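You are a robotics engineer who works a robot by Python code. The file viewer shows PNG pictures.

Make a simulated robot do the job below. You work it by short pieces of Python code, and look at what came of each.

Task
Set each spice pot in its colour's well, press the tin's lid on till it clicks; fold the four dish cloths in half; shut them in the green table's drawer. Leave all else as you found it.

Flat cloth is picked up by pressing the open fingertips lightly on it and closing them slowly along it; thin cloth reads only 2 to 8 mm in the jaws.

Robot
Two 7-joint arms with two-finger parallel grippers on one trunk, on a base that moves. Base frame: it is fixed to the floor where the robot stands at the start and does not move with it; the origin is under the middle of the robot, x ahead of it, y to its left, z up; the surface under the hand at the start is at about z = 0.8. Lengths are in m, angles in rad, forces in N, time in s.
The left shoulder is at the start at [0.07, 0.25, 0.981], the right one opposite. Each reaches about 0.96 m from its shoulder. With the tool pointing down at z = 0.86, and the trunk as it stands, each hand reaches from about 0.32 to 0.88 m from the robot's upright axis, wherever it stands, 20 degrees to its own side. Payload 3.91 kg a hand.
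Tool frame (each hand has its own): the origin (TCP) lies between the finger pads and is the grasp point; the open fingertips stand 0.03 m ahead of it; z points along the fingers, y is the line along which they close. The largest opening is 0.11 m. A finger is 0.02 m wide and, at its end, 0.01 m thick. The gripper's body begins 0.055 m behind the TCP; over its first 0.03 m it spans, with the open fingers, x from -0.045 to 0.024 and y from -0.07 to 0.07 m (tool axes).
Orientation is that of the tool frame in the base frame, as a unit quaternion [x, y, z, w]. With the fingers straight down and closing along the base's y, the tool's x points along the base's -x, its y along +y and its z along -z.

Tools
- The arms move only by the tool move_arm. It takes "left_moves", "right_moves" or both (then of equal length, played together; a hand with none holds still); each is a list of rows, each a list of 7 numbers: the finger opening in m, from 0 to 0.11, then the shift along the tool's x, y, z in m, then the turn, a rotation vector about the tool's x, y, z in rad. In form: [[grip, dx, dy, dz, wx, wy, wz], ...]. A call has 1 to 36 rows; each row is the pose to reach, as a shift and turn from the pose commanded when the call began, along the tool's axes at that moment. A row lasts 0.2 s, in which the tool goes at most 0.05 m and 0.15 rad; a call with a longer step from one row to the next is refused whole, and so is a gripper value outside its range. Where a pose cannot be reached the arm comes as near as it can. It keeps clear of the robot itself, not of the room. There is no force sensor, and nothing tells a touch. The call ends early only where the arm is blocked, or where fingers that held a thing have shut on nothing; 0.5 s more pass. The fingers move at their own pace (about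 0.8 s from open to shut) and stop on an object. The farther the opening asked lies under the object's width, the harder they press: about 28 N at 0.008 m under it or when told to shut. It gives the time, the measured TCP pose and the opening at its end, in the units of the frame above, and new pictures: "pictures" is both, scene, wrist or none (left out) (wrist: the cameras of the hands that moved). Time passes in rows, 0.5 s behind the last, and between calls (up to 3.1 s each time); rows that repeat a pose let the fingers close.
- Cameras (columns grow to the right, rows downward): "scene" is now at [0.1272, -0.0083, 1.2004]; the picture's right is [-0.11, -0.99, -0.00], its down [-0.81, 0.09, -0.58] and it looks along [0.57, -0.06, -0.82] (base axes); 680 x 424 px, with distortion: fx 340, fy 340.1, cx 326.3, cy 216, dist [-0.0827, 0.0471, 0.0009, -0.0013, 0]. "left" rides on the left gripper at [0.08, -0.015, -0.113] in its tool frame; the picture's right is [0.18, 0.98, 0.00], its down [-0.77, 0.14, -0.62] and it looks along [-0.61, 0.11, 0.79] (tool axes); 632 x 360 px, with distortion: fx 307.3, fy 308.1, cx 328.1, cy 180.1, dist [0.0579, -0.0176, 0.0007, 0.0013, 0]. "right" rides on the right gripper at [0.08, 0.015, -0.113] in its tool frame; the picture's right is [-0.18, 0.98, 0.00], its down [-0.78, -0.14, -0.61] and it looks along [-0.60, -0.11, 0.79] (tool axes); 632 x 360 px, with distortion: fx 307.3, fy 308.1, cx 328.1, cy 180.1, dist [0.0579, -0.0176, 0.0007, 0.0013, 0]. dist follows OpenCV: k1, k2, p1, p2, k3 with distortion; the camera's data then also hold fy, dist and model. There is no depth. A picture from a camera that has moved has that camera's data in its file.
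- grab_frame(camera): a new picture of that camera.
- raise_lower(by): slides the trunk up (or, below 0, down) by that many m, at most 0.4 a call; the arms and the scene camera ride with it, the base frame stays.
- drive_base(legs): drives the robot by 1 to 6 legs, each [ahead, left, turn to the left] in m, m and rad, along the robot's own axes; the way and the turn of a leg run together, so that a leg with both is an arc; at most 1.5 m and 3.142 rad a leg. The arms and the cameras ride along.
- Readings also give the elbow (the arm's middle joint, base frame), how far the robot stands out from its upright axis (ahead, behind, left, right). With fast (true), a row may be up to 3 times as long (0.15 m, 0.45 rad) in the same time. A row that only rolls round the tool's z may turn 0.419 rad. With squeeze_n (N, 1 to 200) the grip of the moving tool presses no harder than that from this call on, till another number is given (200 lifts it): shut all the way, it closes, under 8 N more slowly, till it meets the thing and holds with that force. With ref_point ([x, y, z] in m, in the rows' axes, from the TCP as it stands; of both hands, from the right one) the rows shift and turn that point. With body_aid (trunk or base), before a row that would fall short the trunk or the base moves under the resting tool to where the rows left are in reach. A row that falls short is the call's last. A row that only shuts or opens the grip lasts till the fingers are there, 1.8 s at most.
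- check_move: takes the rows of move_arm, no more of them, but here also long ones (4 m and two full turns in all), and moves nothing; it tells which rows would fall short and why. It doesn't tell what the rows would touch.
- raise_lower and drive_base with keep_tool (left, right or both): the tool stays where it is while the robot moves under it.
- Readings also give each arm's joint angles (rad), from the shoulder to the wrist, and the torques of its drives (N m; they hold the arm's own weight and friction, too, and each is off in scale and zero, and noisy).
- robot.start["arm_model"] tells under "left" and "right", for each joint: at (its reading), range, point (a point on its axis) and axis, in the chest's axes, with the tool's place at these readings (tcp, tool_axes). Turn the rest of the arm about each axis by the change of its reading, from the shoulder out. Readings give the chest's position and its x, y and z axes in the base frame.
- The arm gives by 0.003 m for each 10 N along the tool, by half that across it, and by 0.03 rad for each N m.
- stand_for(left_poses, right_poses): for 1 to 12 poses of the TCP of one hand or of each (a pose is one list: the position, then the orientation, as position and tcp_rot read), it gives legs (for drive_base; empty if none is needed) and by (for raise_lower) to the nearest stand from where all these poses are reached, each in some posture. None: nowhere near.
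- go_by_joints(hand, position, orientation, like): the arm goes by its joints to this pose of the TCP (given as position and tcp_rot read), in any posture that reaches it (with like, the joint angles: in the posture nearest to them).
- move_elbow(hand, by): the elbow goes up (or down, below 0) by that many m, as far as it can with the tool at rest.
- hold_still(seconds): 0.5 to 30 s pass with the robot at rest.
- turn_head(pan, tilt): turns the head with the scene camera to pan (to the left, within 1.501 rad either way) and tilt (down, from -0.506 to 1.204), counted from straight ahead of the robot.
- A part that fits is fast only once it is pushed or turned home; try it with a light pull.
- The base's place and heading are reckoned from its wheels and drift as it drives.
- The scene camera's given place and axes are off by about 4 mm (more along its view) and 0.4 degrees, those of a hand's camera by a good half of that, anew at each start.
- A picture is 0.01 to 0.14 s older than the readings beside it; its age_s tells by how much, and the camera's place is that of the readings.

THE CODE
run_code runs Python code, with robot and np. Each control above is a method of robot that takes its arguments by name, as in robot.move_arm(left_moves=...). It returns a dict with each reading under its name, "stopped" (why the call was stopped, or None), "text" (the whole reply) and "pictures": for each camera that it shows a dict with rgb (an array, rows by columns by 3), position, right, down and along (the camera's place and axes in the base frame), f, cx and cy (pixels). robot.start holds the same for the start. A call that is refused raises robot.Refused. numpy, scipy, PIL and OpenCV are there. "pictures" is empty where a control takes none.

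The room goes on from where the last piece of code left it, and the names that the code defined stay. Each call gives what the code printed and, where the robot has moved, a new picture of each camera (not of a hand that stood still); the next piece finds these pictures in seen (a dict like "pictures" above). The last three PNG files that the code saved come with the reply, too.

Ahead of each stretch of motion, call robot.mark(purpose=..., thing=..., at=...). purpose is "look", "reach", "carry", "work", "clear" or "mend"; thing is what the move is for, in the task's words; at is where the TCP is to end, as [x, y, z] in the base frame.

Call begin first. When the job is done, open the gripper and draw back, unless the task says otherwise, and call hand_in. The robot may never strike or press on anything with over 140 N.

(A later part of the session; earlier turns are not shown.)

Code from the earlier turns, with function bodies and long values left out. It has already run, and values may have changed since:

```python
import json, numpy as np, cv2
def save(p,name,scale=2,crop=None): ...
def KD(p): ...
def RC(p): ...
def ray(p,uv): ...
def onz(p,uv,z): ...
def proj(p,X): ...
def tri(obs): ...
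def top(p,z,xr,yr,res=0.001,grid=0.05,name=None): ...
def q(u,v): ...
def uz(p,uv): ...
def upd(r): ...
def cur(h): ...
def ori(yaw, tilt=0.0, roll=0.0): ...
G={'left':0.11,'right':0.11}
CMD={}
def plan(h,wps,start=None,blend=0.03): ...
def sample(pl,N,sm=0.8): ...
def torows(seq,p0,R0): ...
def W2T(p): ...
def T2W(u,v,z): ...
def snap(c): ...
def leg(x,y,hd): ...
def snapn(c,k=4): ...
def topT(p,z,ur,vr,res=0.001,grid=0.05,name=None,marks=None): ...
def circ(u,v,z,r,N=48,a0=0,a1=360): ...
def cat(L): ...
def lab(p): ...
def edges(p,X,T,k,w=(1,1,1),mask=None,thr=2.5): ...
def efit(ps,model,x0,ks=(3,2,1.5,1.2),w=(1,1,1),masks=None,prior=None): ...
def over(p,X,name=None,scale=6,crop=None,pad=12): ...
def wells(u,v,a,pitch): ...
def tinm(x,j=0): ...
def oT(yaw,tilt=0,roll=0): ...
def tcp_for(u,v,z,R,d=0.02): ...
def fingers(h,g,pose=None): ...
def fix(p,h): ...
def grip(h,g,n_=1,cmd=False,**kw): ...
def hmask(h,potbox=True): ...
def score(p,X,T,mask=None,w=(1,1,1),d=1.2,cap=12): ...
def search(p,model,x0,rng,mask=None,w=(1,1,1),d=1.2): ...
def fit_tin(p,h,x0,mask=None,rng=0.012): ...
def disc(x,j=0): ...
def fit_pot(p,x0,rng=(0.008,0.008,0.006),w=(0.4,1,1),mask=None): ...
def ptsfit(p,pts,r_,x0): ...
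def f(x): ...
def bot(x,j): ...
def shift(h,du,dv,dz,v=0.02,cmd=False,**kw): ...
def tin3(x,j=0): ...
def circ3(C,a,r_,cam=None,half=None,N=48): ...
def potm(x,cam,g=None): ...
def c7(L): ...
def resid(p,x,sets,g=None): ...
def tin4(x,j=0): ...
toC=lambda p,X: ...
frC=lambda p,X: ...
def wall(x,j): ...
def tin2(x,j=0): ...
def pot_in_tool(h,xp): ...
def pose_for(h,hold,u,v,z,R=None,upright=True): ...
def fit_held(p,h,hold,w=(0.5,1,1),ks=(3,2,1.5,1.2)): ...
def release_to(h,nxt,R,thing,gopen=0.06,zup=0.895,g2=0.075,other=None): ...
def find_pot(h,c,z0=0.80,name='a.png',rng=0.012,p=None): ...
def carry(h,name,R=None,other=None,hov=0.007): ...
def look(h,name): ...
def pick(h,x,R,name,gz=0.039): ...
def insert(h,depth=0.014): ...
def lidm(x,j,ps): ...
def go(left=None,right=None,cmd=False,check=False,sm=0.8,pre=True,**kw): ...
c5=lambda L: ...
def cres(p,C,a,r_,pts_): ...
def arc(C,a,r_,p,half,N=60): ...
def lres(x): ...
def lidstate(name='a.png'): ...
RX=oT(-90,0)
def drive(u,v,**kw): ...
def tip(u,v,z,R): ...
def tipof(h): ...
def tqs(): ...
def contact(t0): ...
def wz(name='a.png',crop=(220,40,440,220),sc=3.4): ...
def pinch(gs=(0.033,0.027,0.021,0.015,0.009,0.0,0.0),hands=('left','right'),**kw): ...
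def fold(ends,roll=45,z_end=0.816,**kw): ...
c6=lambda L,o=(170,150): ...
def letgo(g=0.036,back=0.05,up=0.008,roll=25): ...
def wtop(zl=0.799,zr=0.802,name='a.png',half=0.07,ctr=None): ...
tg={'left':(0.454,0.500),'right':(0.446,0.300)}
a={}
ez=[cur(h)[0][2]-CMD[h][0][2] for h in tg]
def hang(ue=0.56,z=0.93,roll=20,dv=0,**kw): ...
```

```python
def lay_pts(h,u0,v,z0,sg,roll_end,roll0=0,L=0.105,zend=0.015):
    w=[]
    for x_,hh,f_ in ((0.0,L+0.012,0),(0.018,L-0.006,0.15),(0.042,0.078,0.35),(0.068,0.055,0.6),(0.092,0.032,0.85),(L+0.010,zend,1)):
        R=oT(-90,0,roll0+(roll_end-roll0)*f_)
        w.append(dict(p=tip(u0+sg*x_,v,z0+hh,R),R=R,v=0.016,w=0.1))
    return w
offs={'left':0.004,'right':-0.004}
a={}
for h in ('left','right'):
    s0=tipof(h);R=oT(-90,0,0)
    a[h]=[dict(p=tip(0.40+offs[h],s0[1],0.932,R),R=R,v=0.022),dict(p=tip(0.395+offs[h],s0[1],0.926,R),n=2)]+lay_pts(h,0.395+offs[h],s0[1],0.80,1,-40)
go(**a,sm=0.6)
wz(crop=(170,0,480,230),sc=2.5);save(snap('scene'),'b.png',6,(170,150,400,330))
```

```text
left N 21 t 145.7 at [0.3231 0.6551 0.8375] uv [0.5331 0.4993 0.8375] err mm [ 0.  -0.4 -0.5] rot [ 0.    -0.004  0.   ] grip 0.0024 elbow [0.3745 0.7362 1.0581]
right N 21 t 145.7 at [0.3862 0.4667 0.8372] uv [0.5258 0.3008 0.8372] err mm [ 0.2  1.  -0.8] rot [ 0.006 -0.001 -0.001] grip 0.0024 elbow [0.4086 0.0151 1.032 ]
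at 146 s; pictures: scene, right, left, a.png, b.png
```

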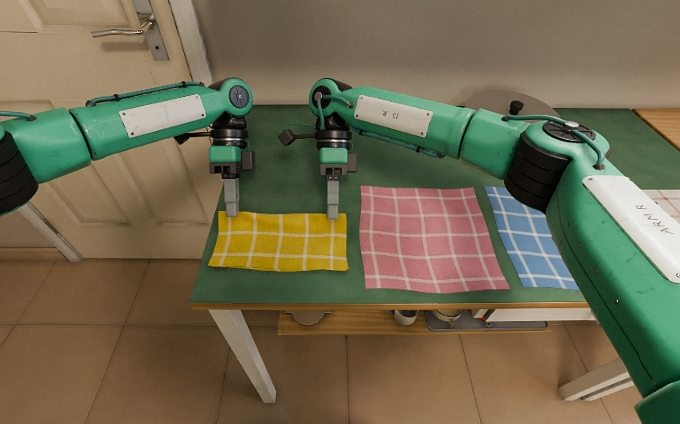

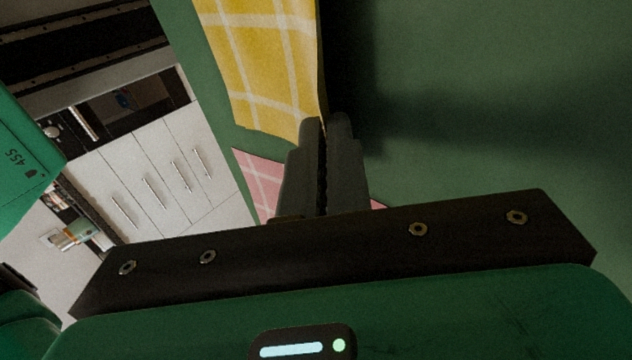

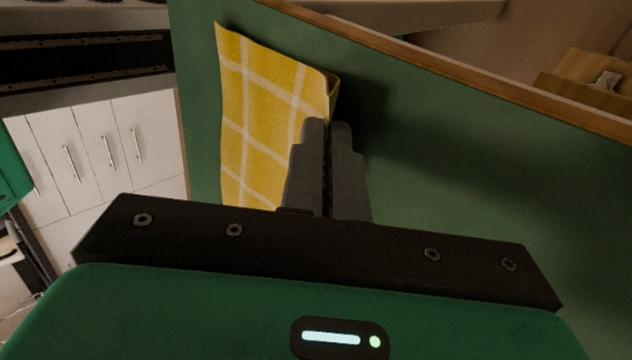

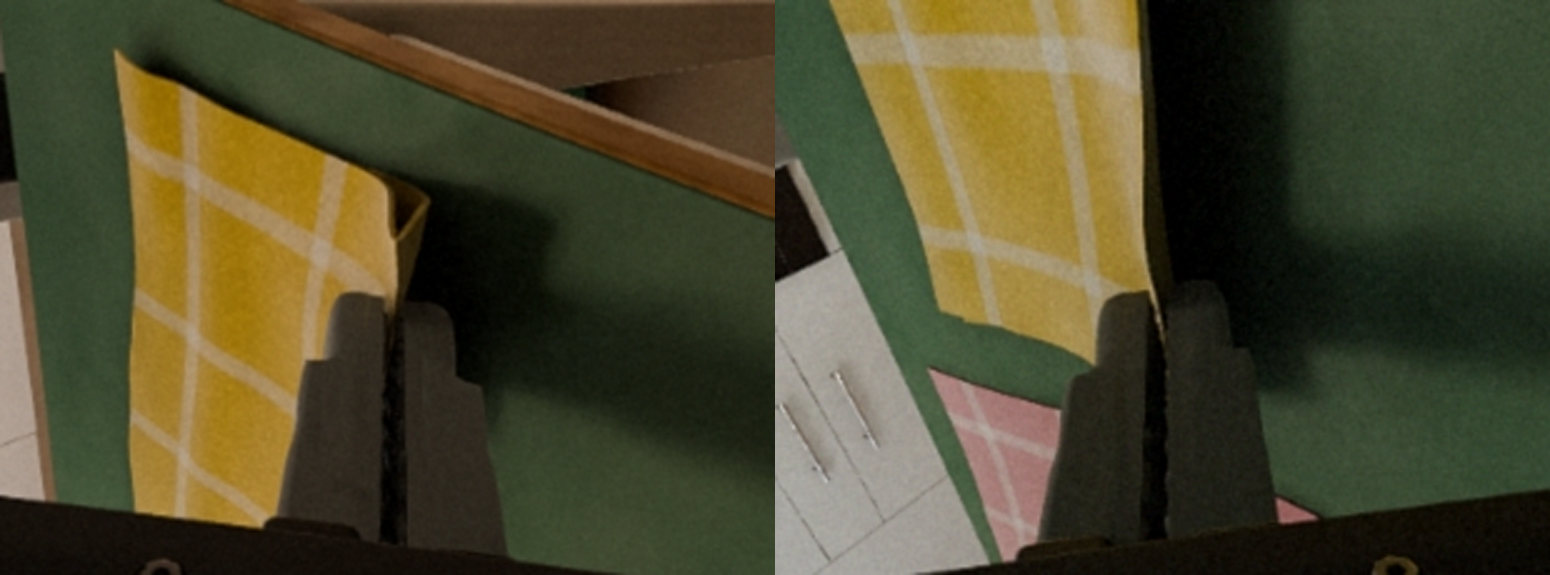

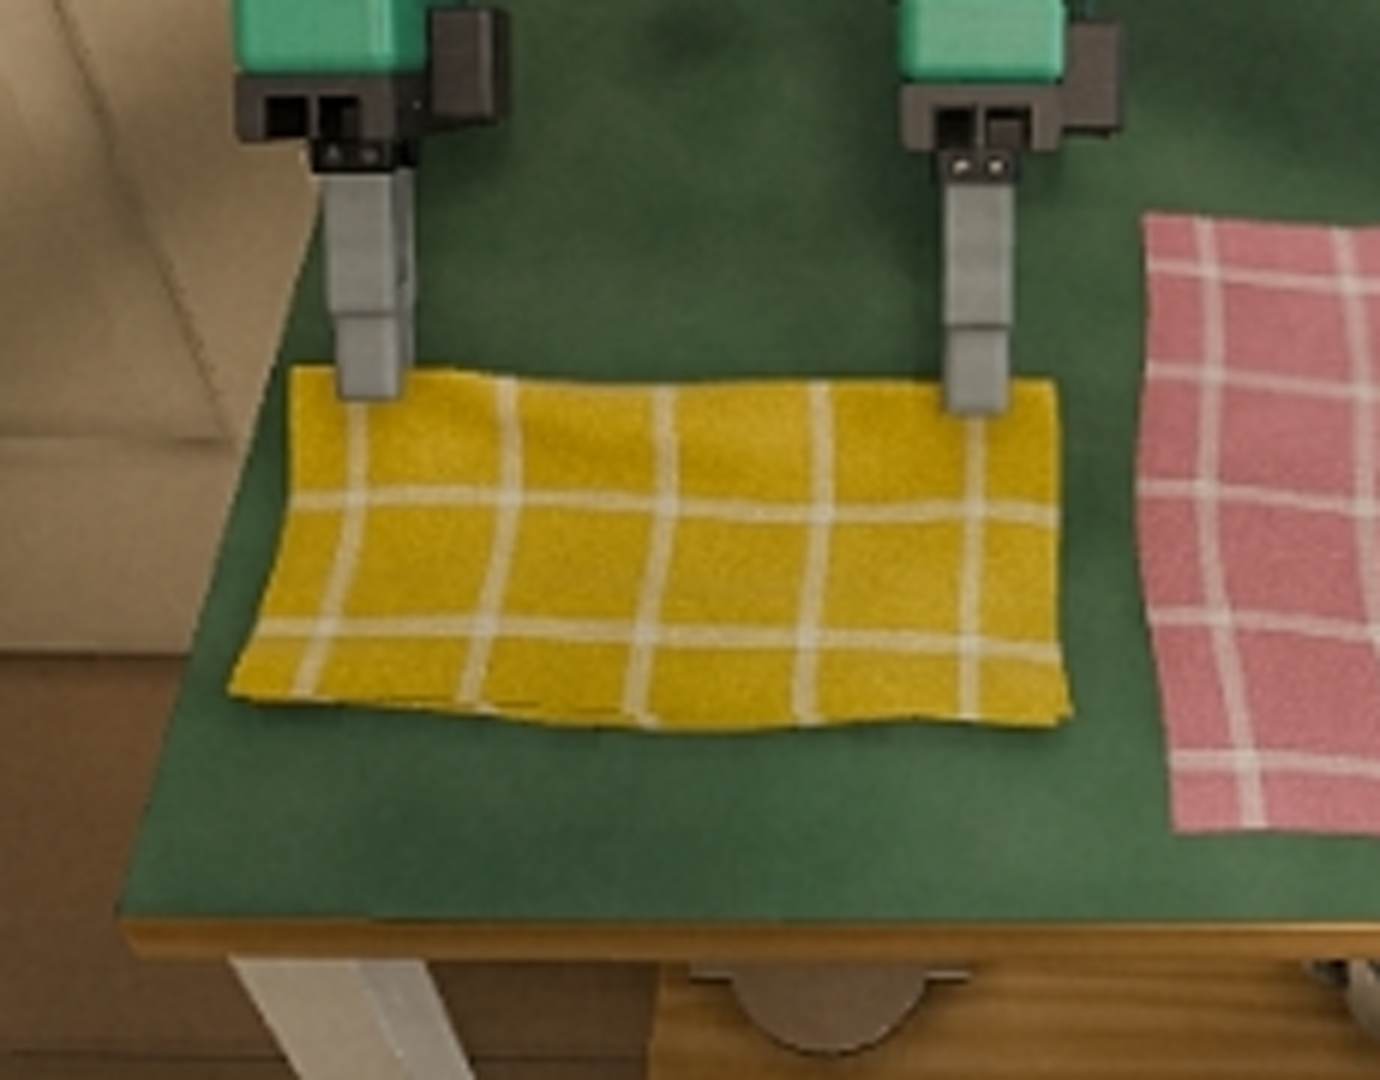

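```python
def letgo_pts(h,sg,g=0.036,back=0.035,up=0.010,roll=25):
    p0,R0=cur(h);y=R0.apply([0,1,0]);y=y*np.sign(y[2])
    p1=p0+y*g/2;tp=W2T(p1+R0.apply([0,0,0.03]));R=oT(-90,0,-sg*roll);G[h]=0.004
    return [dict(p=p1,g=g,n=3),dict(p=tip(tp[0]+sg*back,tp[1],tp[2]+up,R),R=R,v=0.014)]
def next_mid(tg,sg,things,z=0.832):
    robot.mark(purpose='clear',thing=things[0],at=list(cur('left')[0]+T2W(sg*0.02,0,0.025)))
    go(**{h:letgo_pts(h,sg) for h in tg},sm=0.3)
    robot.mark(purpose='reach',thing=things[1],at=list(tip(*tg['left'],0.80,RX)))
    a={}
    for h in tg:
        s0=tipof(h);m=(s0[:2]+np.array(tg[h]))/2
        a[h]=[dict(p=tip(m[0],m[1],0.85,RX),R=RX,g=0.04),dict(p=tip(*tg[h],z,RX),v=0.035)]
    go(**a)
next_mid({'left':(0.487,0.227),'right':(0.474,0.021)},1,('yellow dish cloth','pink dish cloth'))
wtop(0.799,0.80,half=0.06);save(snap('scene'),'b.png',4,(170,130,540,330))
```

```text
left N 6 t 147.4 at [0.3372 0.6608 0.8635] uv [0.5483 0.4997 0.8635] err mm [0.4 0.6 0.4] rot [-0.004  0.002 -0.001] grip 0.0353 elbow [0.3635 0.7588 1.088 ]
right N 6 t 147.4 at [0.3997 0.4717 0.864 ] uv [0.5402 0.3007 0.864 ] err mm [-0.2 -0.2  1.1] rot [-0.001  0.003 -0.002] grip 0.0364 elbow [ 0.4094 -0.0055  1.072 ]
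left N 8 t 150.1 at [0.3763 0.3826 0.8605] uv [0.4869 0.2255 0.8605] err mm [ 0.5 -1.4 -1.5] rot [0.008 0.002 0.001] grip 0.0385 elbow [0.4137 0.586  1.109 ]
right N 8 t 150.1 at [0.4372 0.1862 0.8614] uv [0.4748 0.0203 0.8614] err mm [ 1.  -0.4 -0.6] rot [ 0.001 -0.003  0.003] grip 0.0395 elbow [ 0.2414 -0.267   1.0979]
at 150 s; pictures: scene, right, left, a.png, b.png
```

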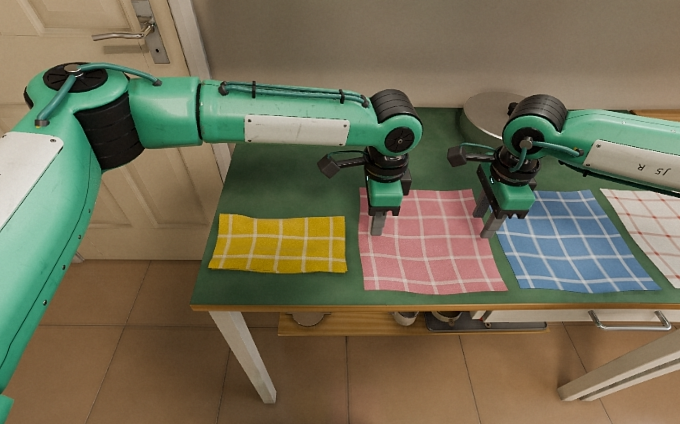

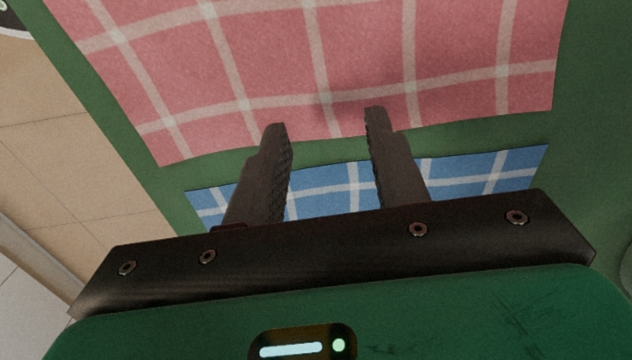

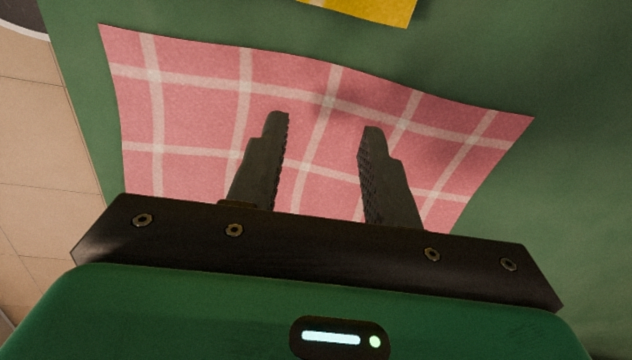

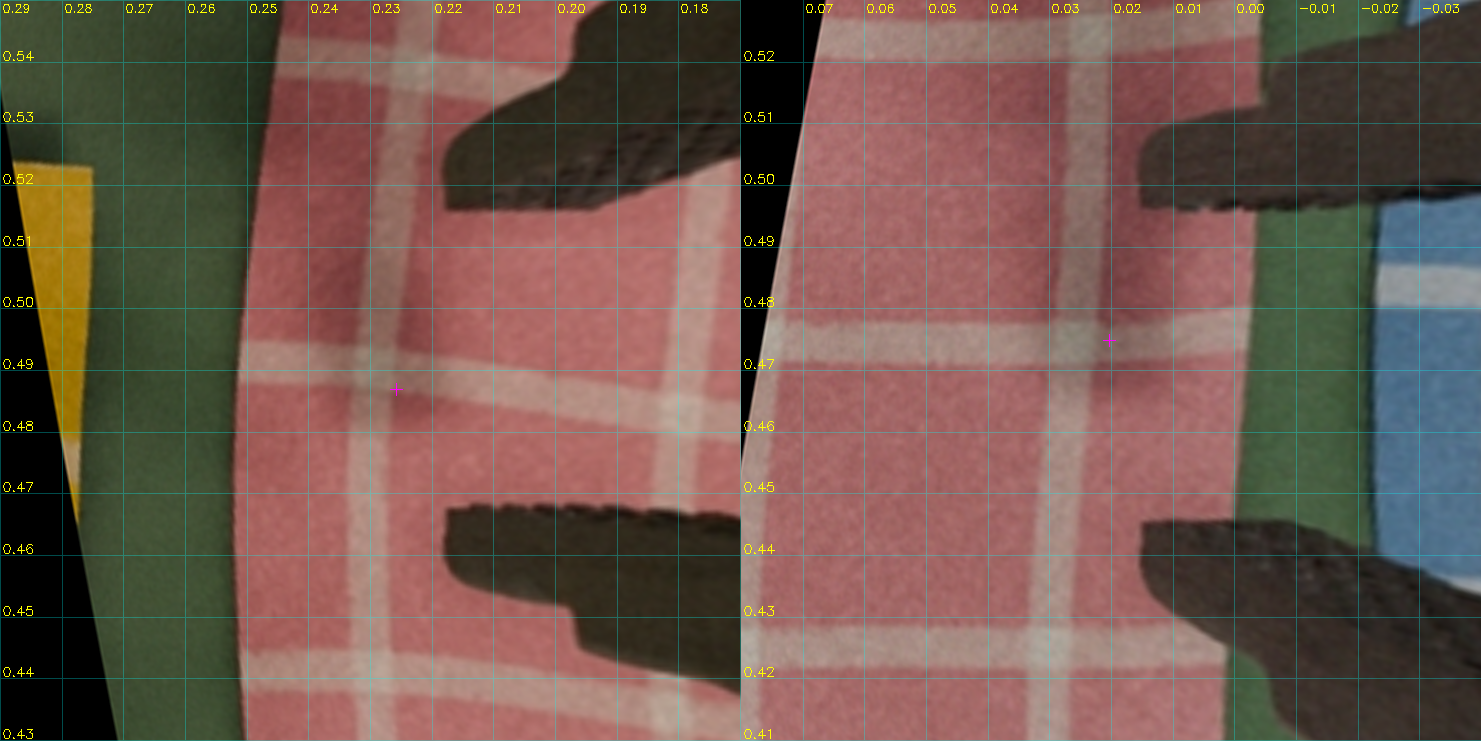

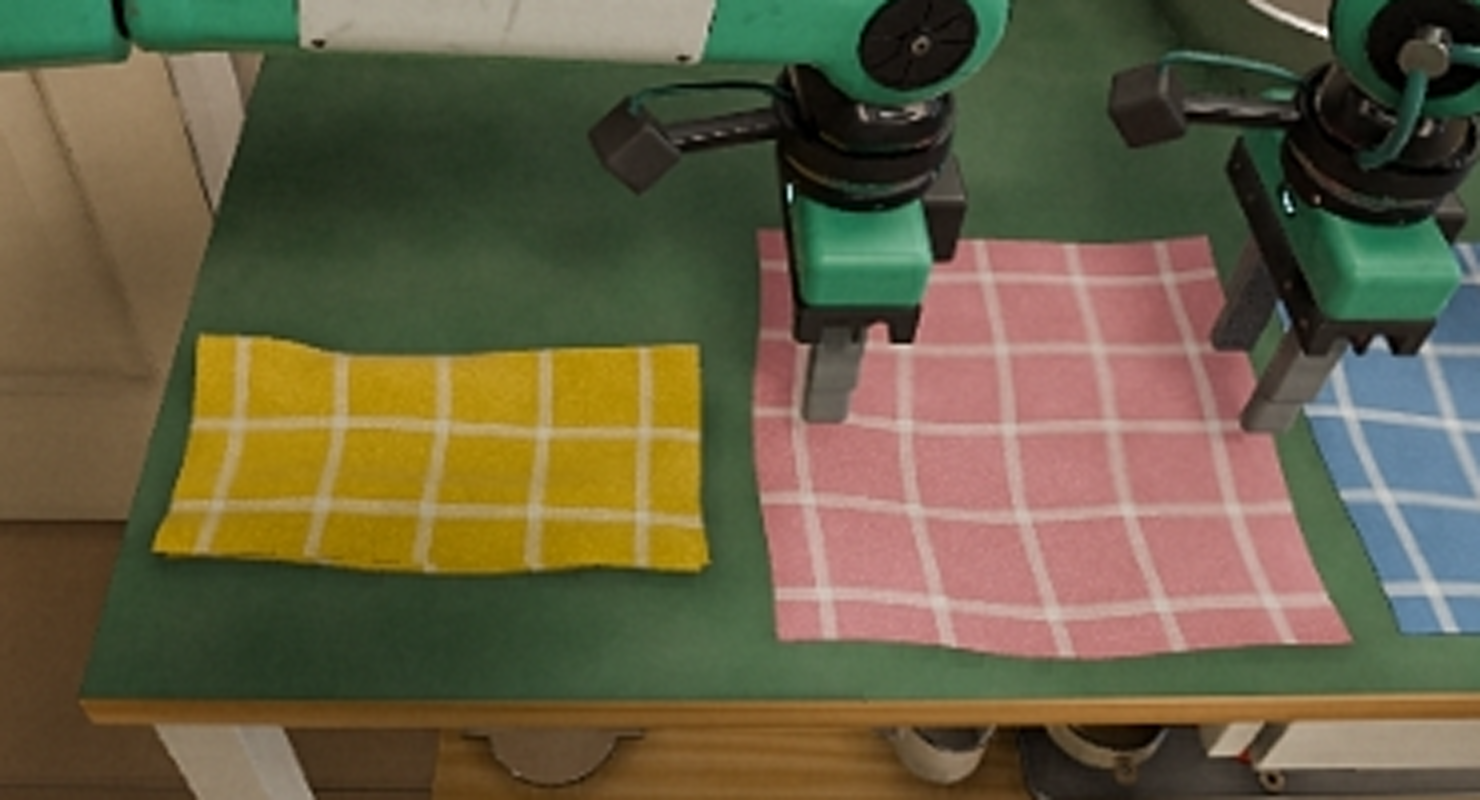

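```python
def press(tg,zc=0.7965,name='b.png'):
    go(**{h:[dict(p=tip(*tg[h],zc+0.012,RX),R=RX,v=0.016),dict(p=tip(*tg[h],zc,RX),v=0.006)] for h in tg},sm=0.3,quiet=True)
    ez={h:cur(h)[0][2]-CMD[h][0][2] for h in tg};print({h:(tipof(h),round(ez[h]*1000,1)) for h in tg})
    if min(ez.values())<0.0011:
        go(**{h:[dict(p=CMD[h][0]-[0,0,max(0,0.002-max(ez[h],-0.0005))],n=1)] for h in tg},cmd=True,quiet=True)
        ez={h:cur(h)[0][2]-CMD[h][0][2] for h in tg};print({h:(tipof(h),round(ez[h]*1000,1)) for h in tg})
    return min(ez.values())>=0.001
if press({'left':(0.490,0.228),'right':(0.4745,0.024)}):
    robot.mark(purpose='work',thing='pink dish cloth',at=list(tip(0.51,0.228,0.815,oT(-90,0,-40))))
    pinch((0.033,0.025,0.017,0.009,0.0,0.0));wz()
```

```text
{'left': (array([0.4899, 0.2286, 0.799 ]), np.float64(2.5)), 'right': (array([0.4745, 0.0237, 0.7992]), np.float64(2.7))}
t 158.3 [0.0024, 0.0053]
at 158 s; pictures: scene, right, left, a.png
```

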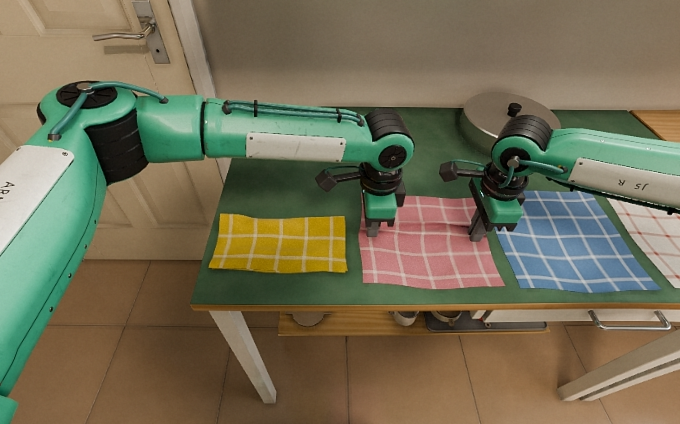

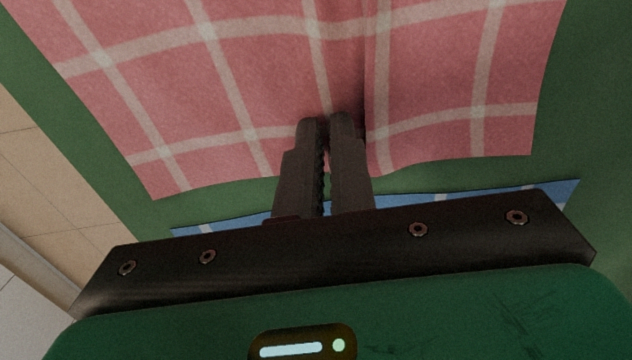

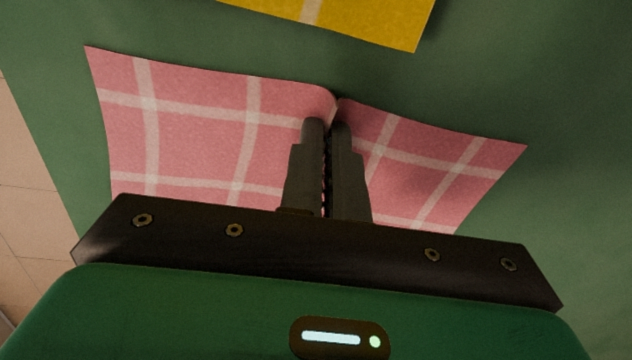

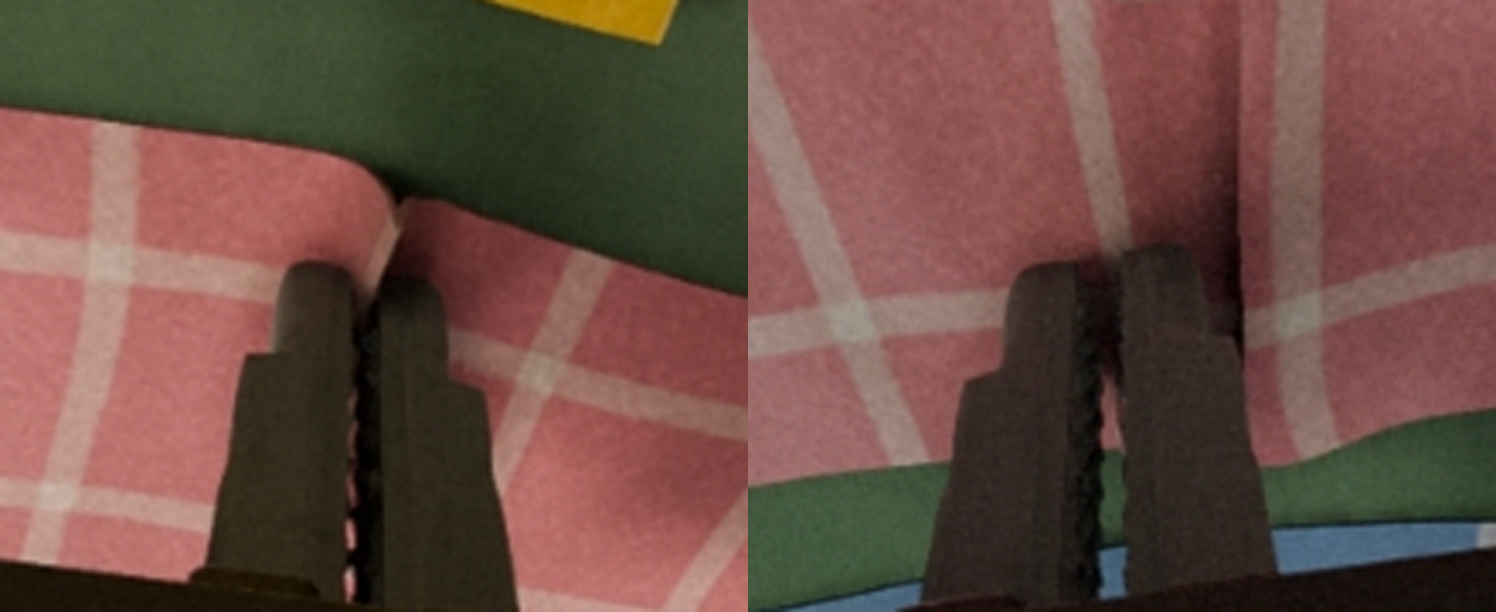

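```python
robot.mark(purpose='mend',thing='pink dish cloth',at=list(tip(0.4745,0.024,0.80,RX)))
s0=tipof('right');G['right']=0.005
go(right=[dict(p=tip(s0[0],s0[1],0.815,RX),R=RX,v=0.012),dict(p=tip(s0[0],s0[1],0.826,RX),g=0.044,n=2)],sm=0.3)
wtop(0.80,0.801,half=0.06);wz('b.png',crop=(170,0,480,230),sc=2.5)
```

```text
right N 4 t 159.9 at [0.4356 0.1896 0.8533] uv [0.4745 0.024  0.8533] err mm [ 0.3 -0.7 -2.7] rot [ 0.002  0.006 -0.   ] grip 0.0444 elbow [ 0.2456 -0.2645  1.0919]
at 160 s; pictures: scene, right, a.png, b.png
```

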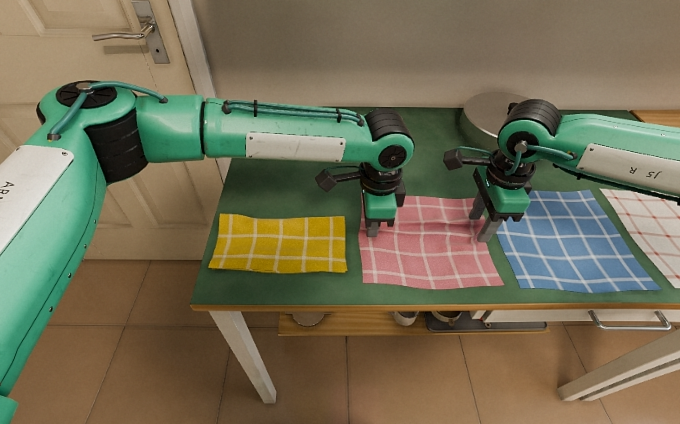

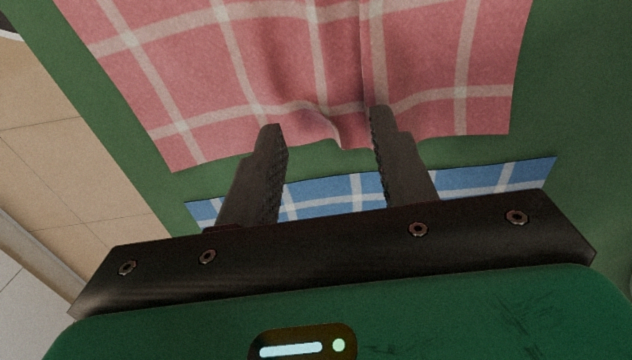

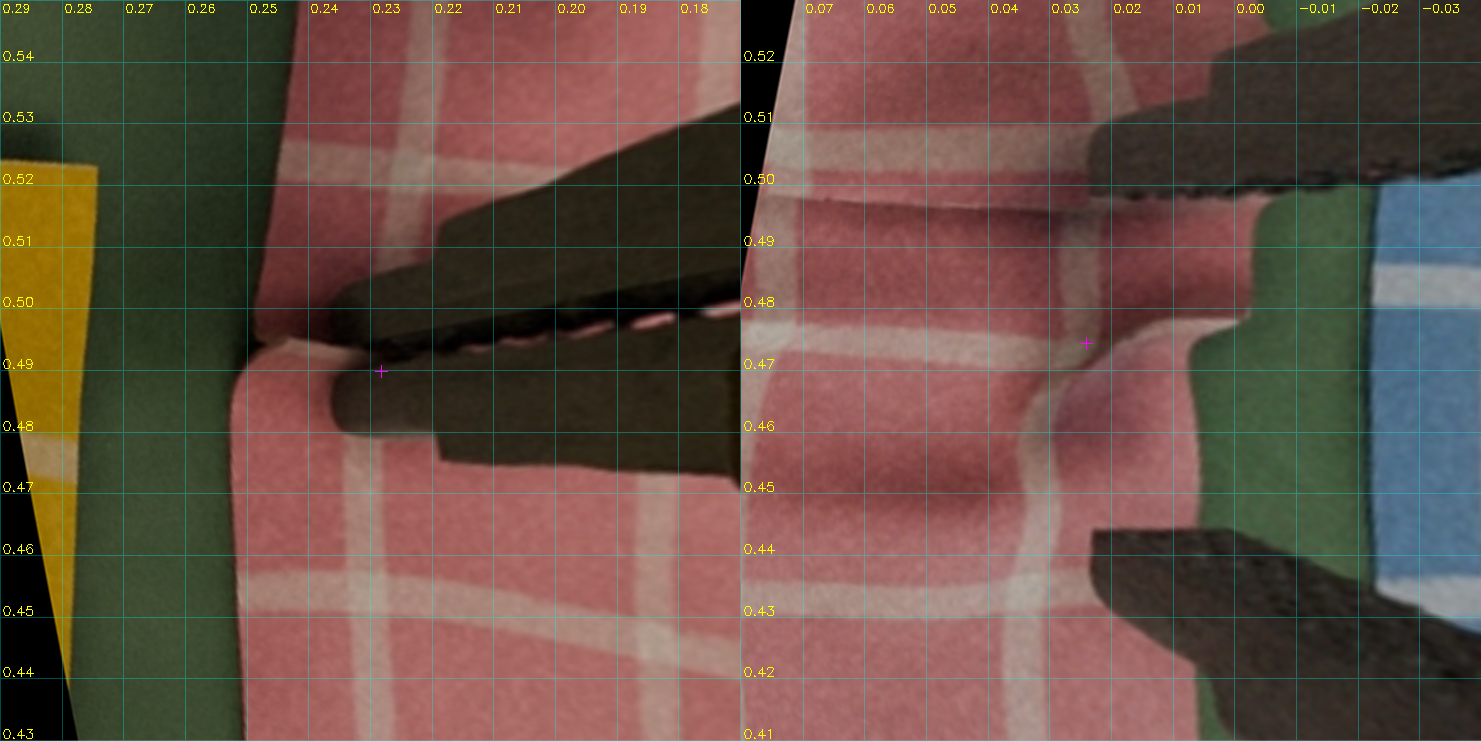

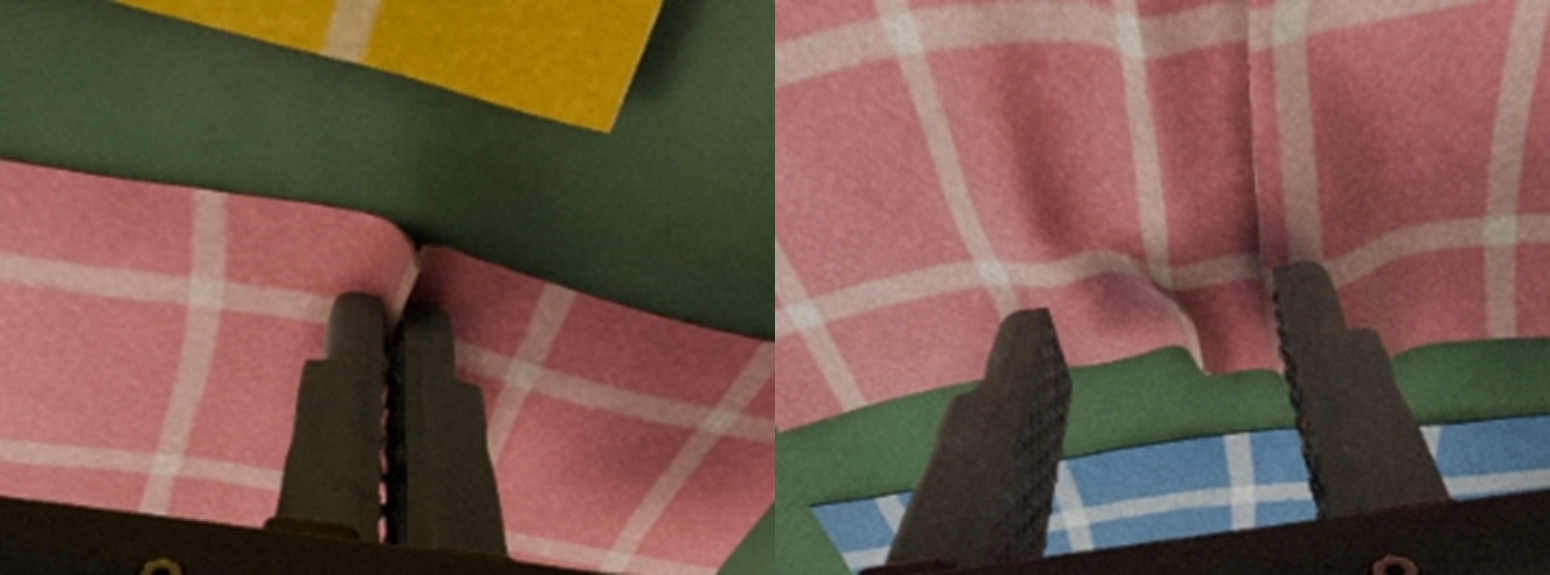

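```python
tg={'right':(0.4705,0.020)}
go(right=[dict(p=tip(*tg['right'],0.812,RX),R=RX,g=0.033,v=0.008),dict(p=tip(*tg['right'],0.7968,RX),v=0.006)],sm=0.3)
wz('b.png')
pinch((0.027,0.021,0.015,0.009,0.0,0.0),hands=('right',));wz()
```

```text
right N 5 t 161.5 at [0.4324 0.1855 0.8293] uv [0.47   0.0213 0.8293] err mm [-0.9  1.1  2.5] rot [ 0.001 -0.003  0.001] grip 0.0308 elbow [ 0.2425 -0.2664  1.0819]
t 163.9 [0.0073]
at 164 s; pictures: scene, right, b.png, a.png
```

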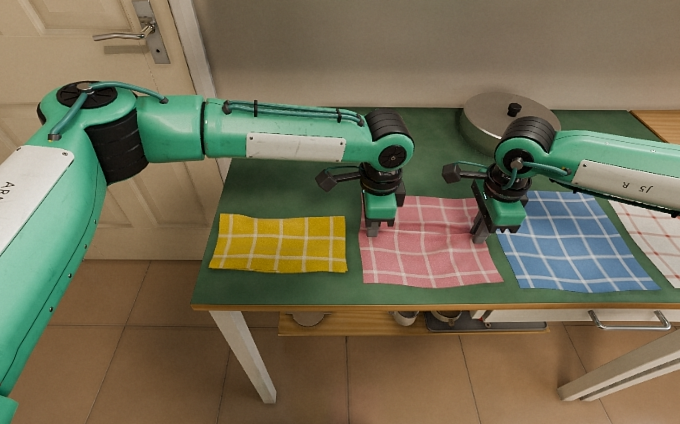

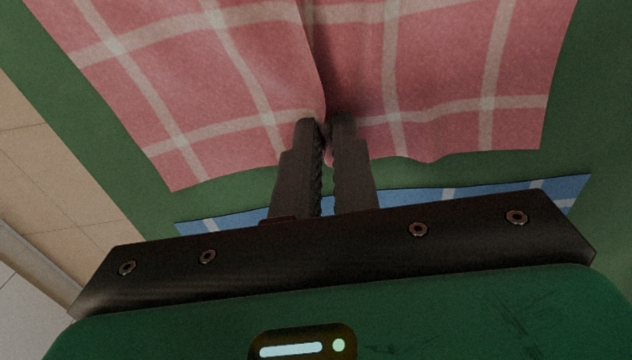

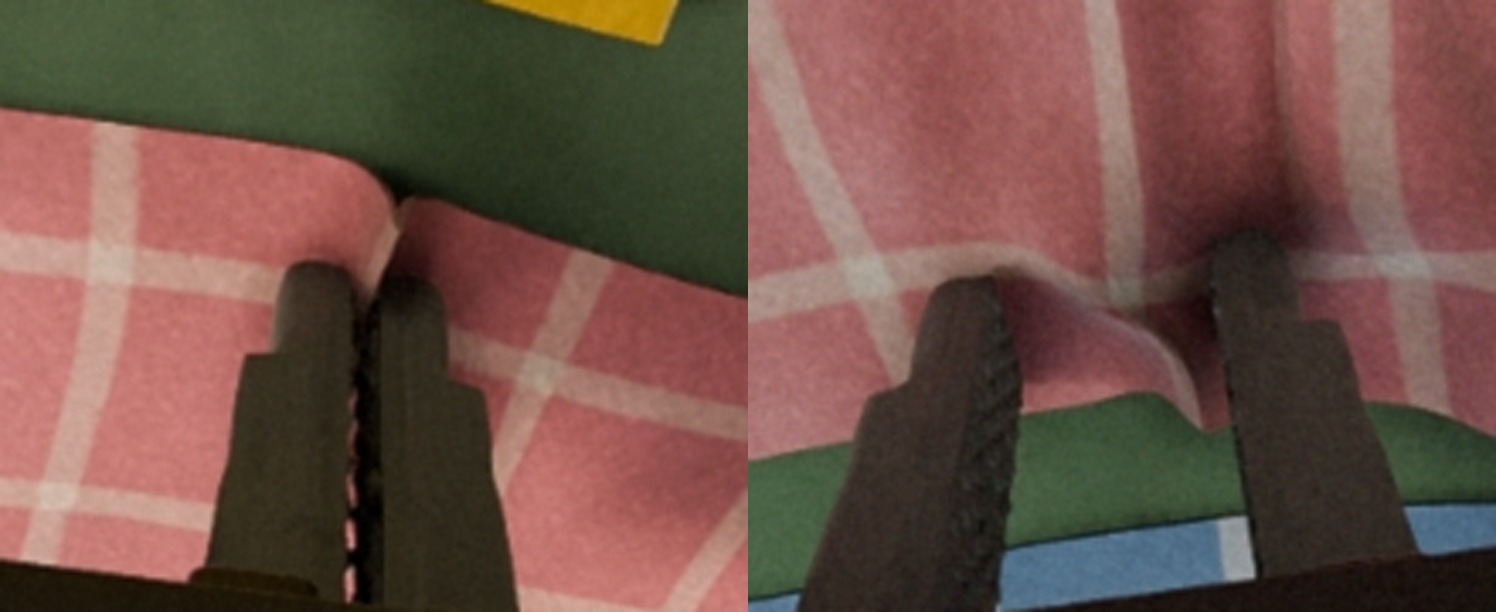

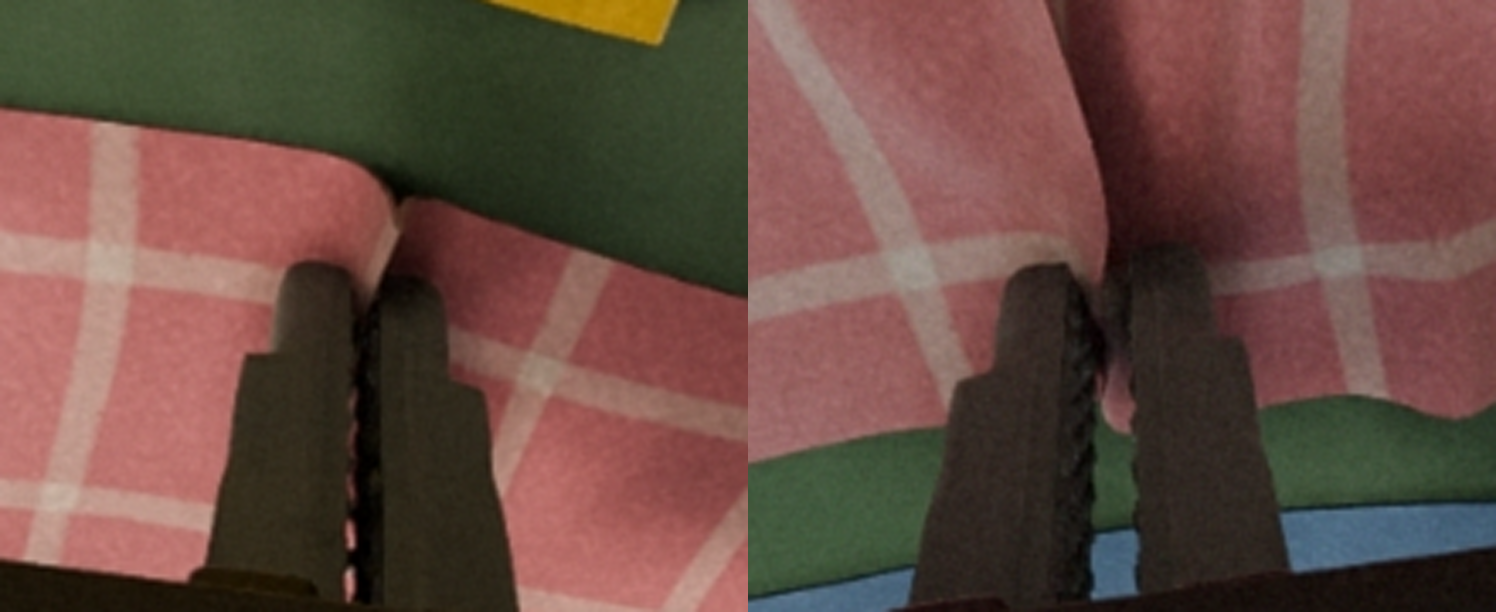

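```python
def hang2(u0=0.395,z=0.93):
    a={};um=np.mean([tipof(h)[0] for h in ('left','right')]);du=u0-um
    for h in ('left','right'):
        s0=tipof(h)
        a[h]=[dict(p=tip(s0[0]+0.2*du,s0[1],0.86,RX),R=RX,v=0.018),dict(p=tip(s0[0]+0.7*du,s0[1],z-0.008,RX),v=0.018),dict(p=tip(s0[0]+du,s0[1],z+0.002,RX),v=0.014)]
    return go(**a)
robot.mark(purpose='work',thing='pink dish cloth',at=list(tip(0.51,0.228,0.815,oT(-90,0,-40))))
hang2()
wz(crop=(170,0,480,230),sc=2.5);save(snap('scene'),'b.png',6,(330,130,570,330))
```

```text
left N 10 t 166.5 at [0.2998 0.3567 0.9599] uv [0.4062 0.2282 0.9599] err mm [ 1.4  0.4 -2.1] rot [0.003 0.001 0.001] grip 0.0024 elbow [0.407  0.5991 1.166 ]
right N 10 t 166.5 at [0.3542 0.156  0.9588] uv [0.3864 0.0212 0.9588] err mm [ 1.1  0.6 -3.2] rot [-0.001 -0.002 -0.   ] grip 0.0024 elbow [ 0.1936 -0.2951  1.125 ]
at 168 s; pictures: scene, right, left, a.png, b.png
```

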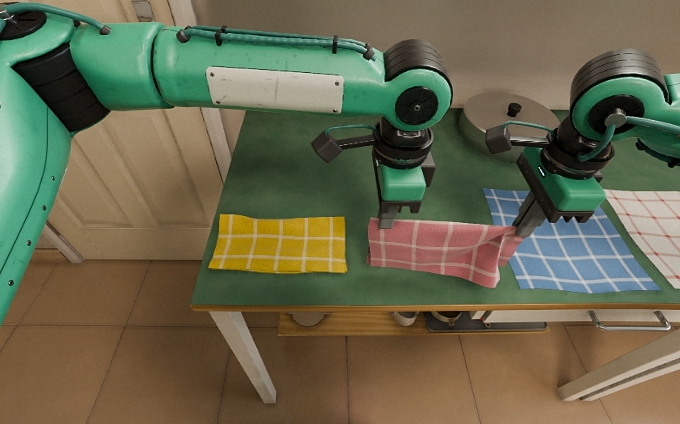

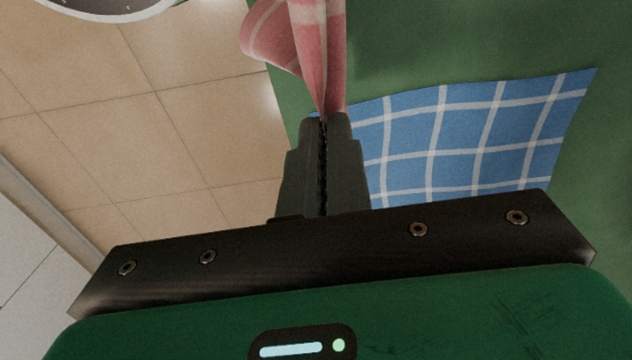

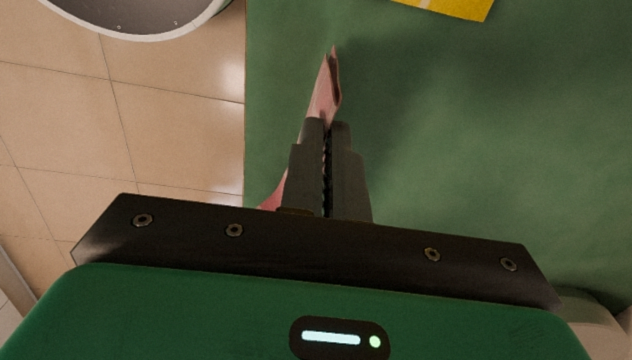

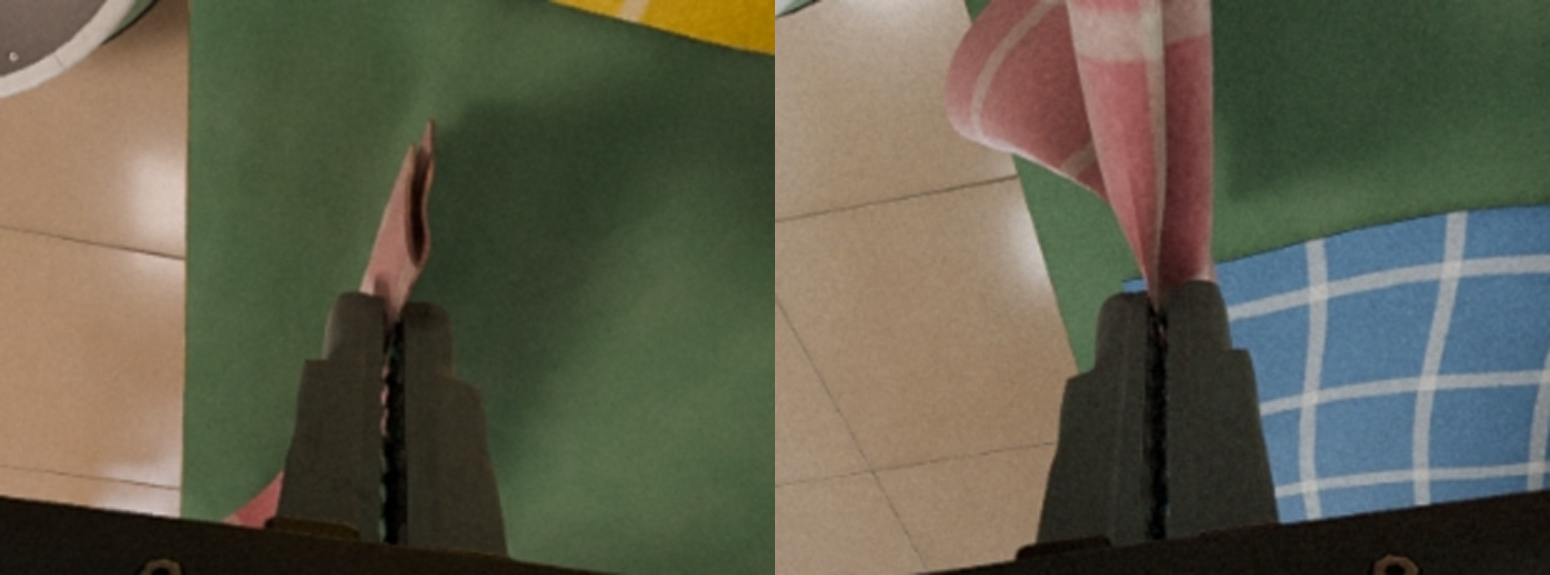

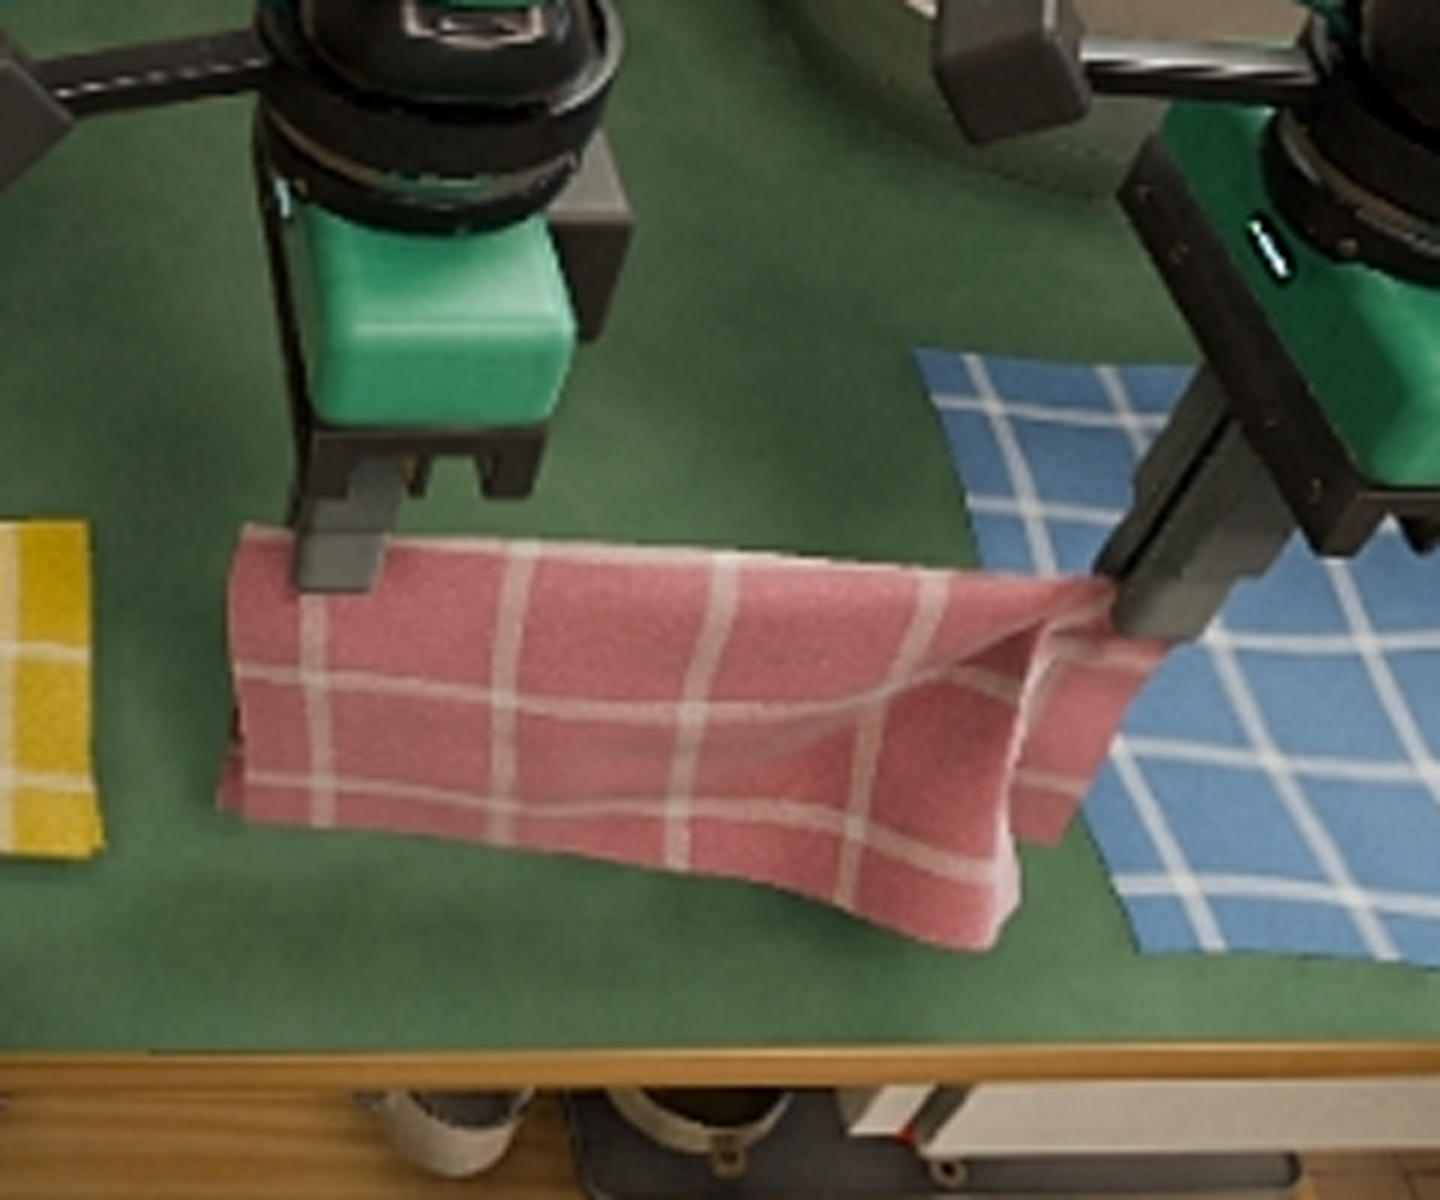

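```python
def lay(z0=0.80,sg=1,roll_end=40):
    a={};um=np.mean([tipof(h)[0] for h in ('left','right')])
    for h in ('left','right'):
        s0=tipof(h);a[h]=lay_pts(h,um+offs[h],s0[1],z0,sg,-sg*roll_end)
    return go(**a,sm=0.6)
lay()
wz(crop=(170,0,480,230),sc=2.5);save(snap('scene'),'b.png',6,(330,130,570,330))
```

```text
left N 12 t 172.4 at [0.4203 0.4029 0.8379] uv [0.5353 0.229  0.8379] err mm [ 0.3  0.9 -0.1] rot [-0.002 -0.    -0.   ] grip 0.0024 elbow [0.4063 0.5031 1.0368]
right N 12 t 172.4 at [0.4846 0.2054 0.8382] uv [0.5259 0.0215 0.8382] err mm [-0.8  0.1  0.2] rot [-0.    -0.008 -0.002] grip 0.0024 elbow [ 0.3409 -0.1701  1.0841]
at 173 s; pictures: scene, right, left, a.png, b.png
```

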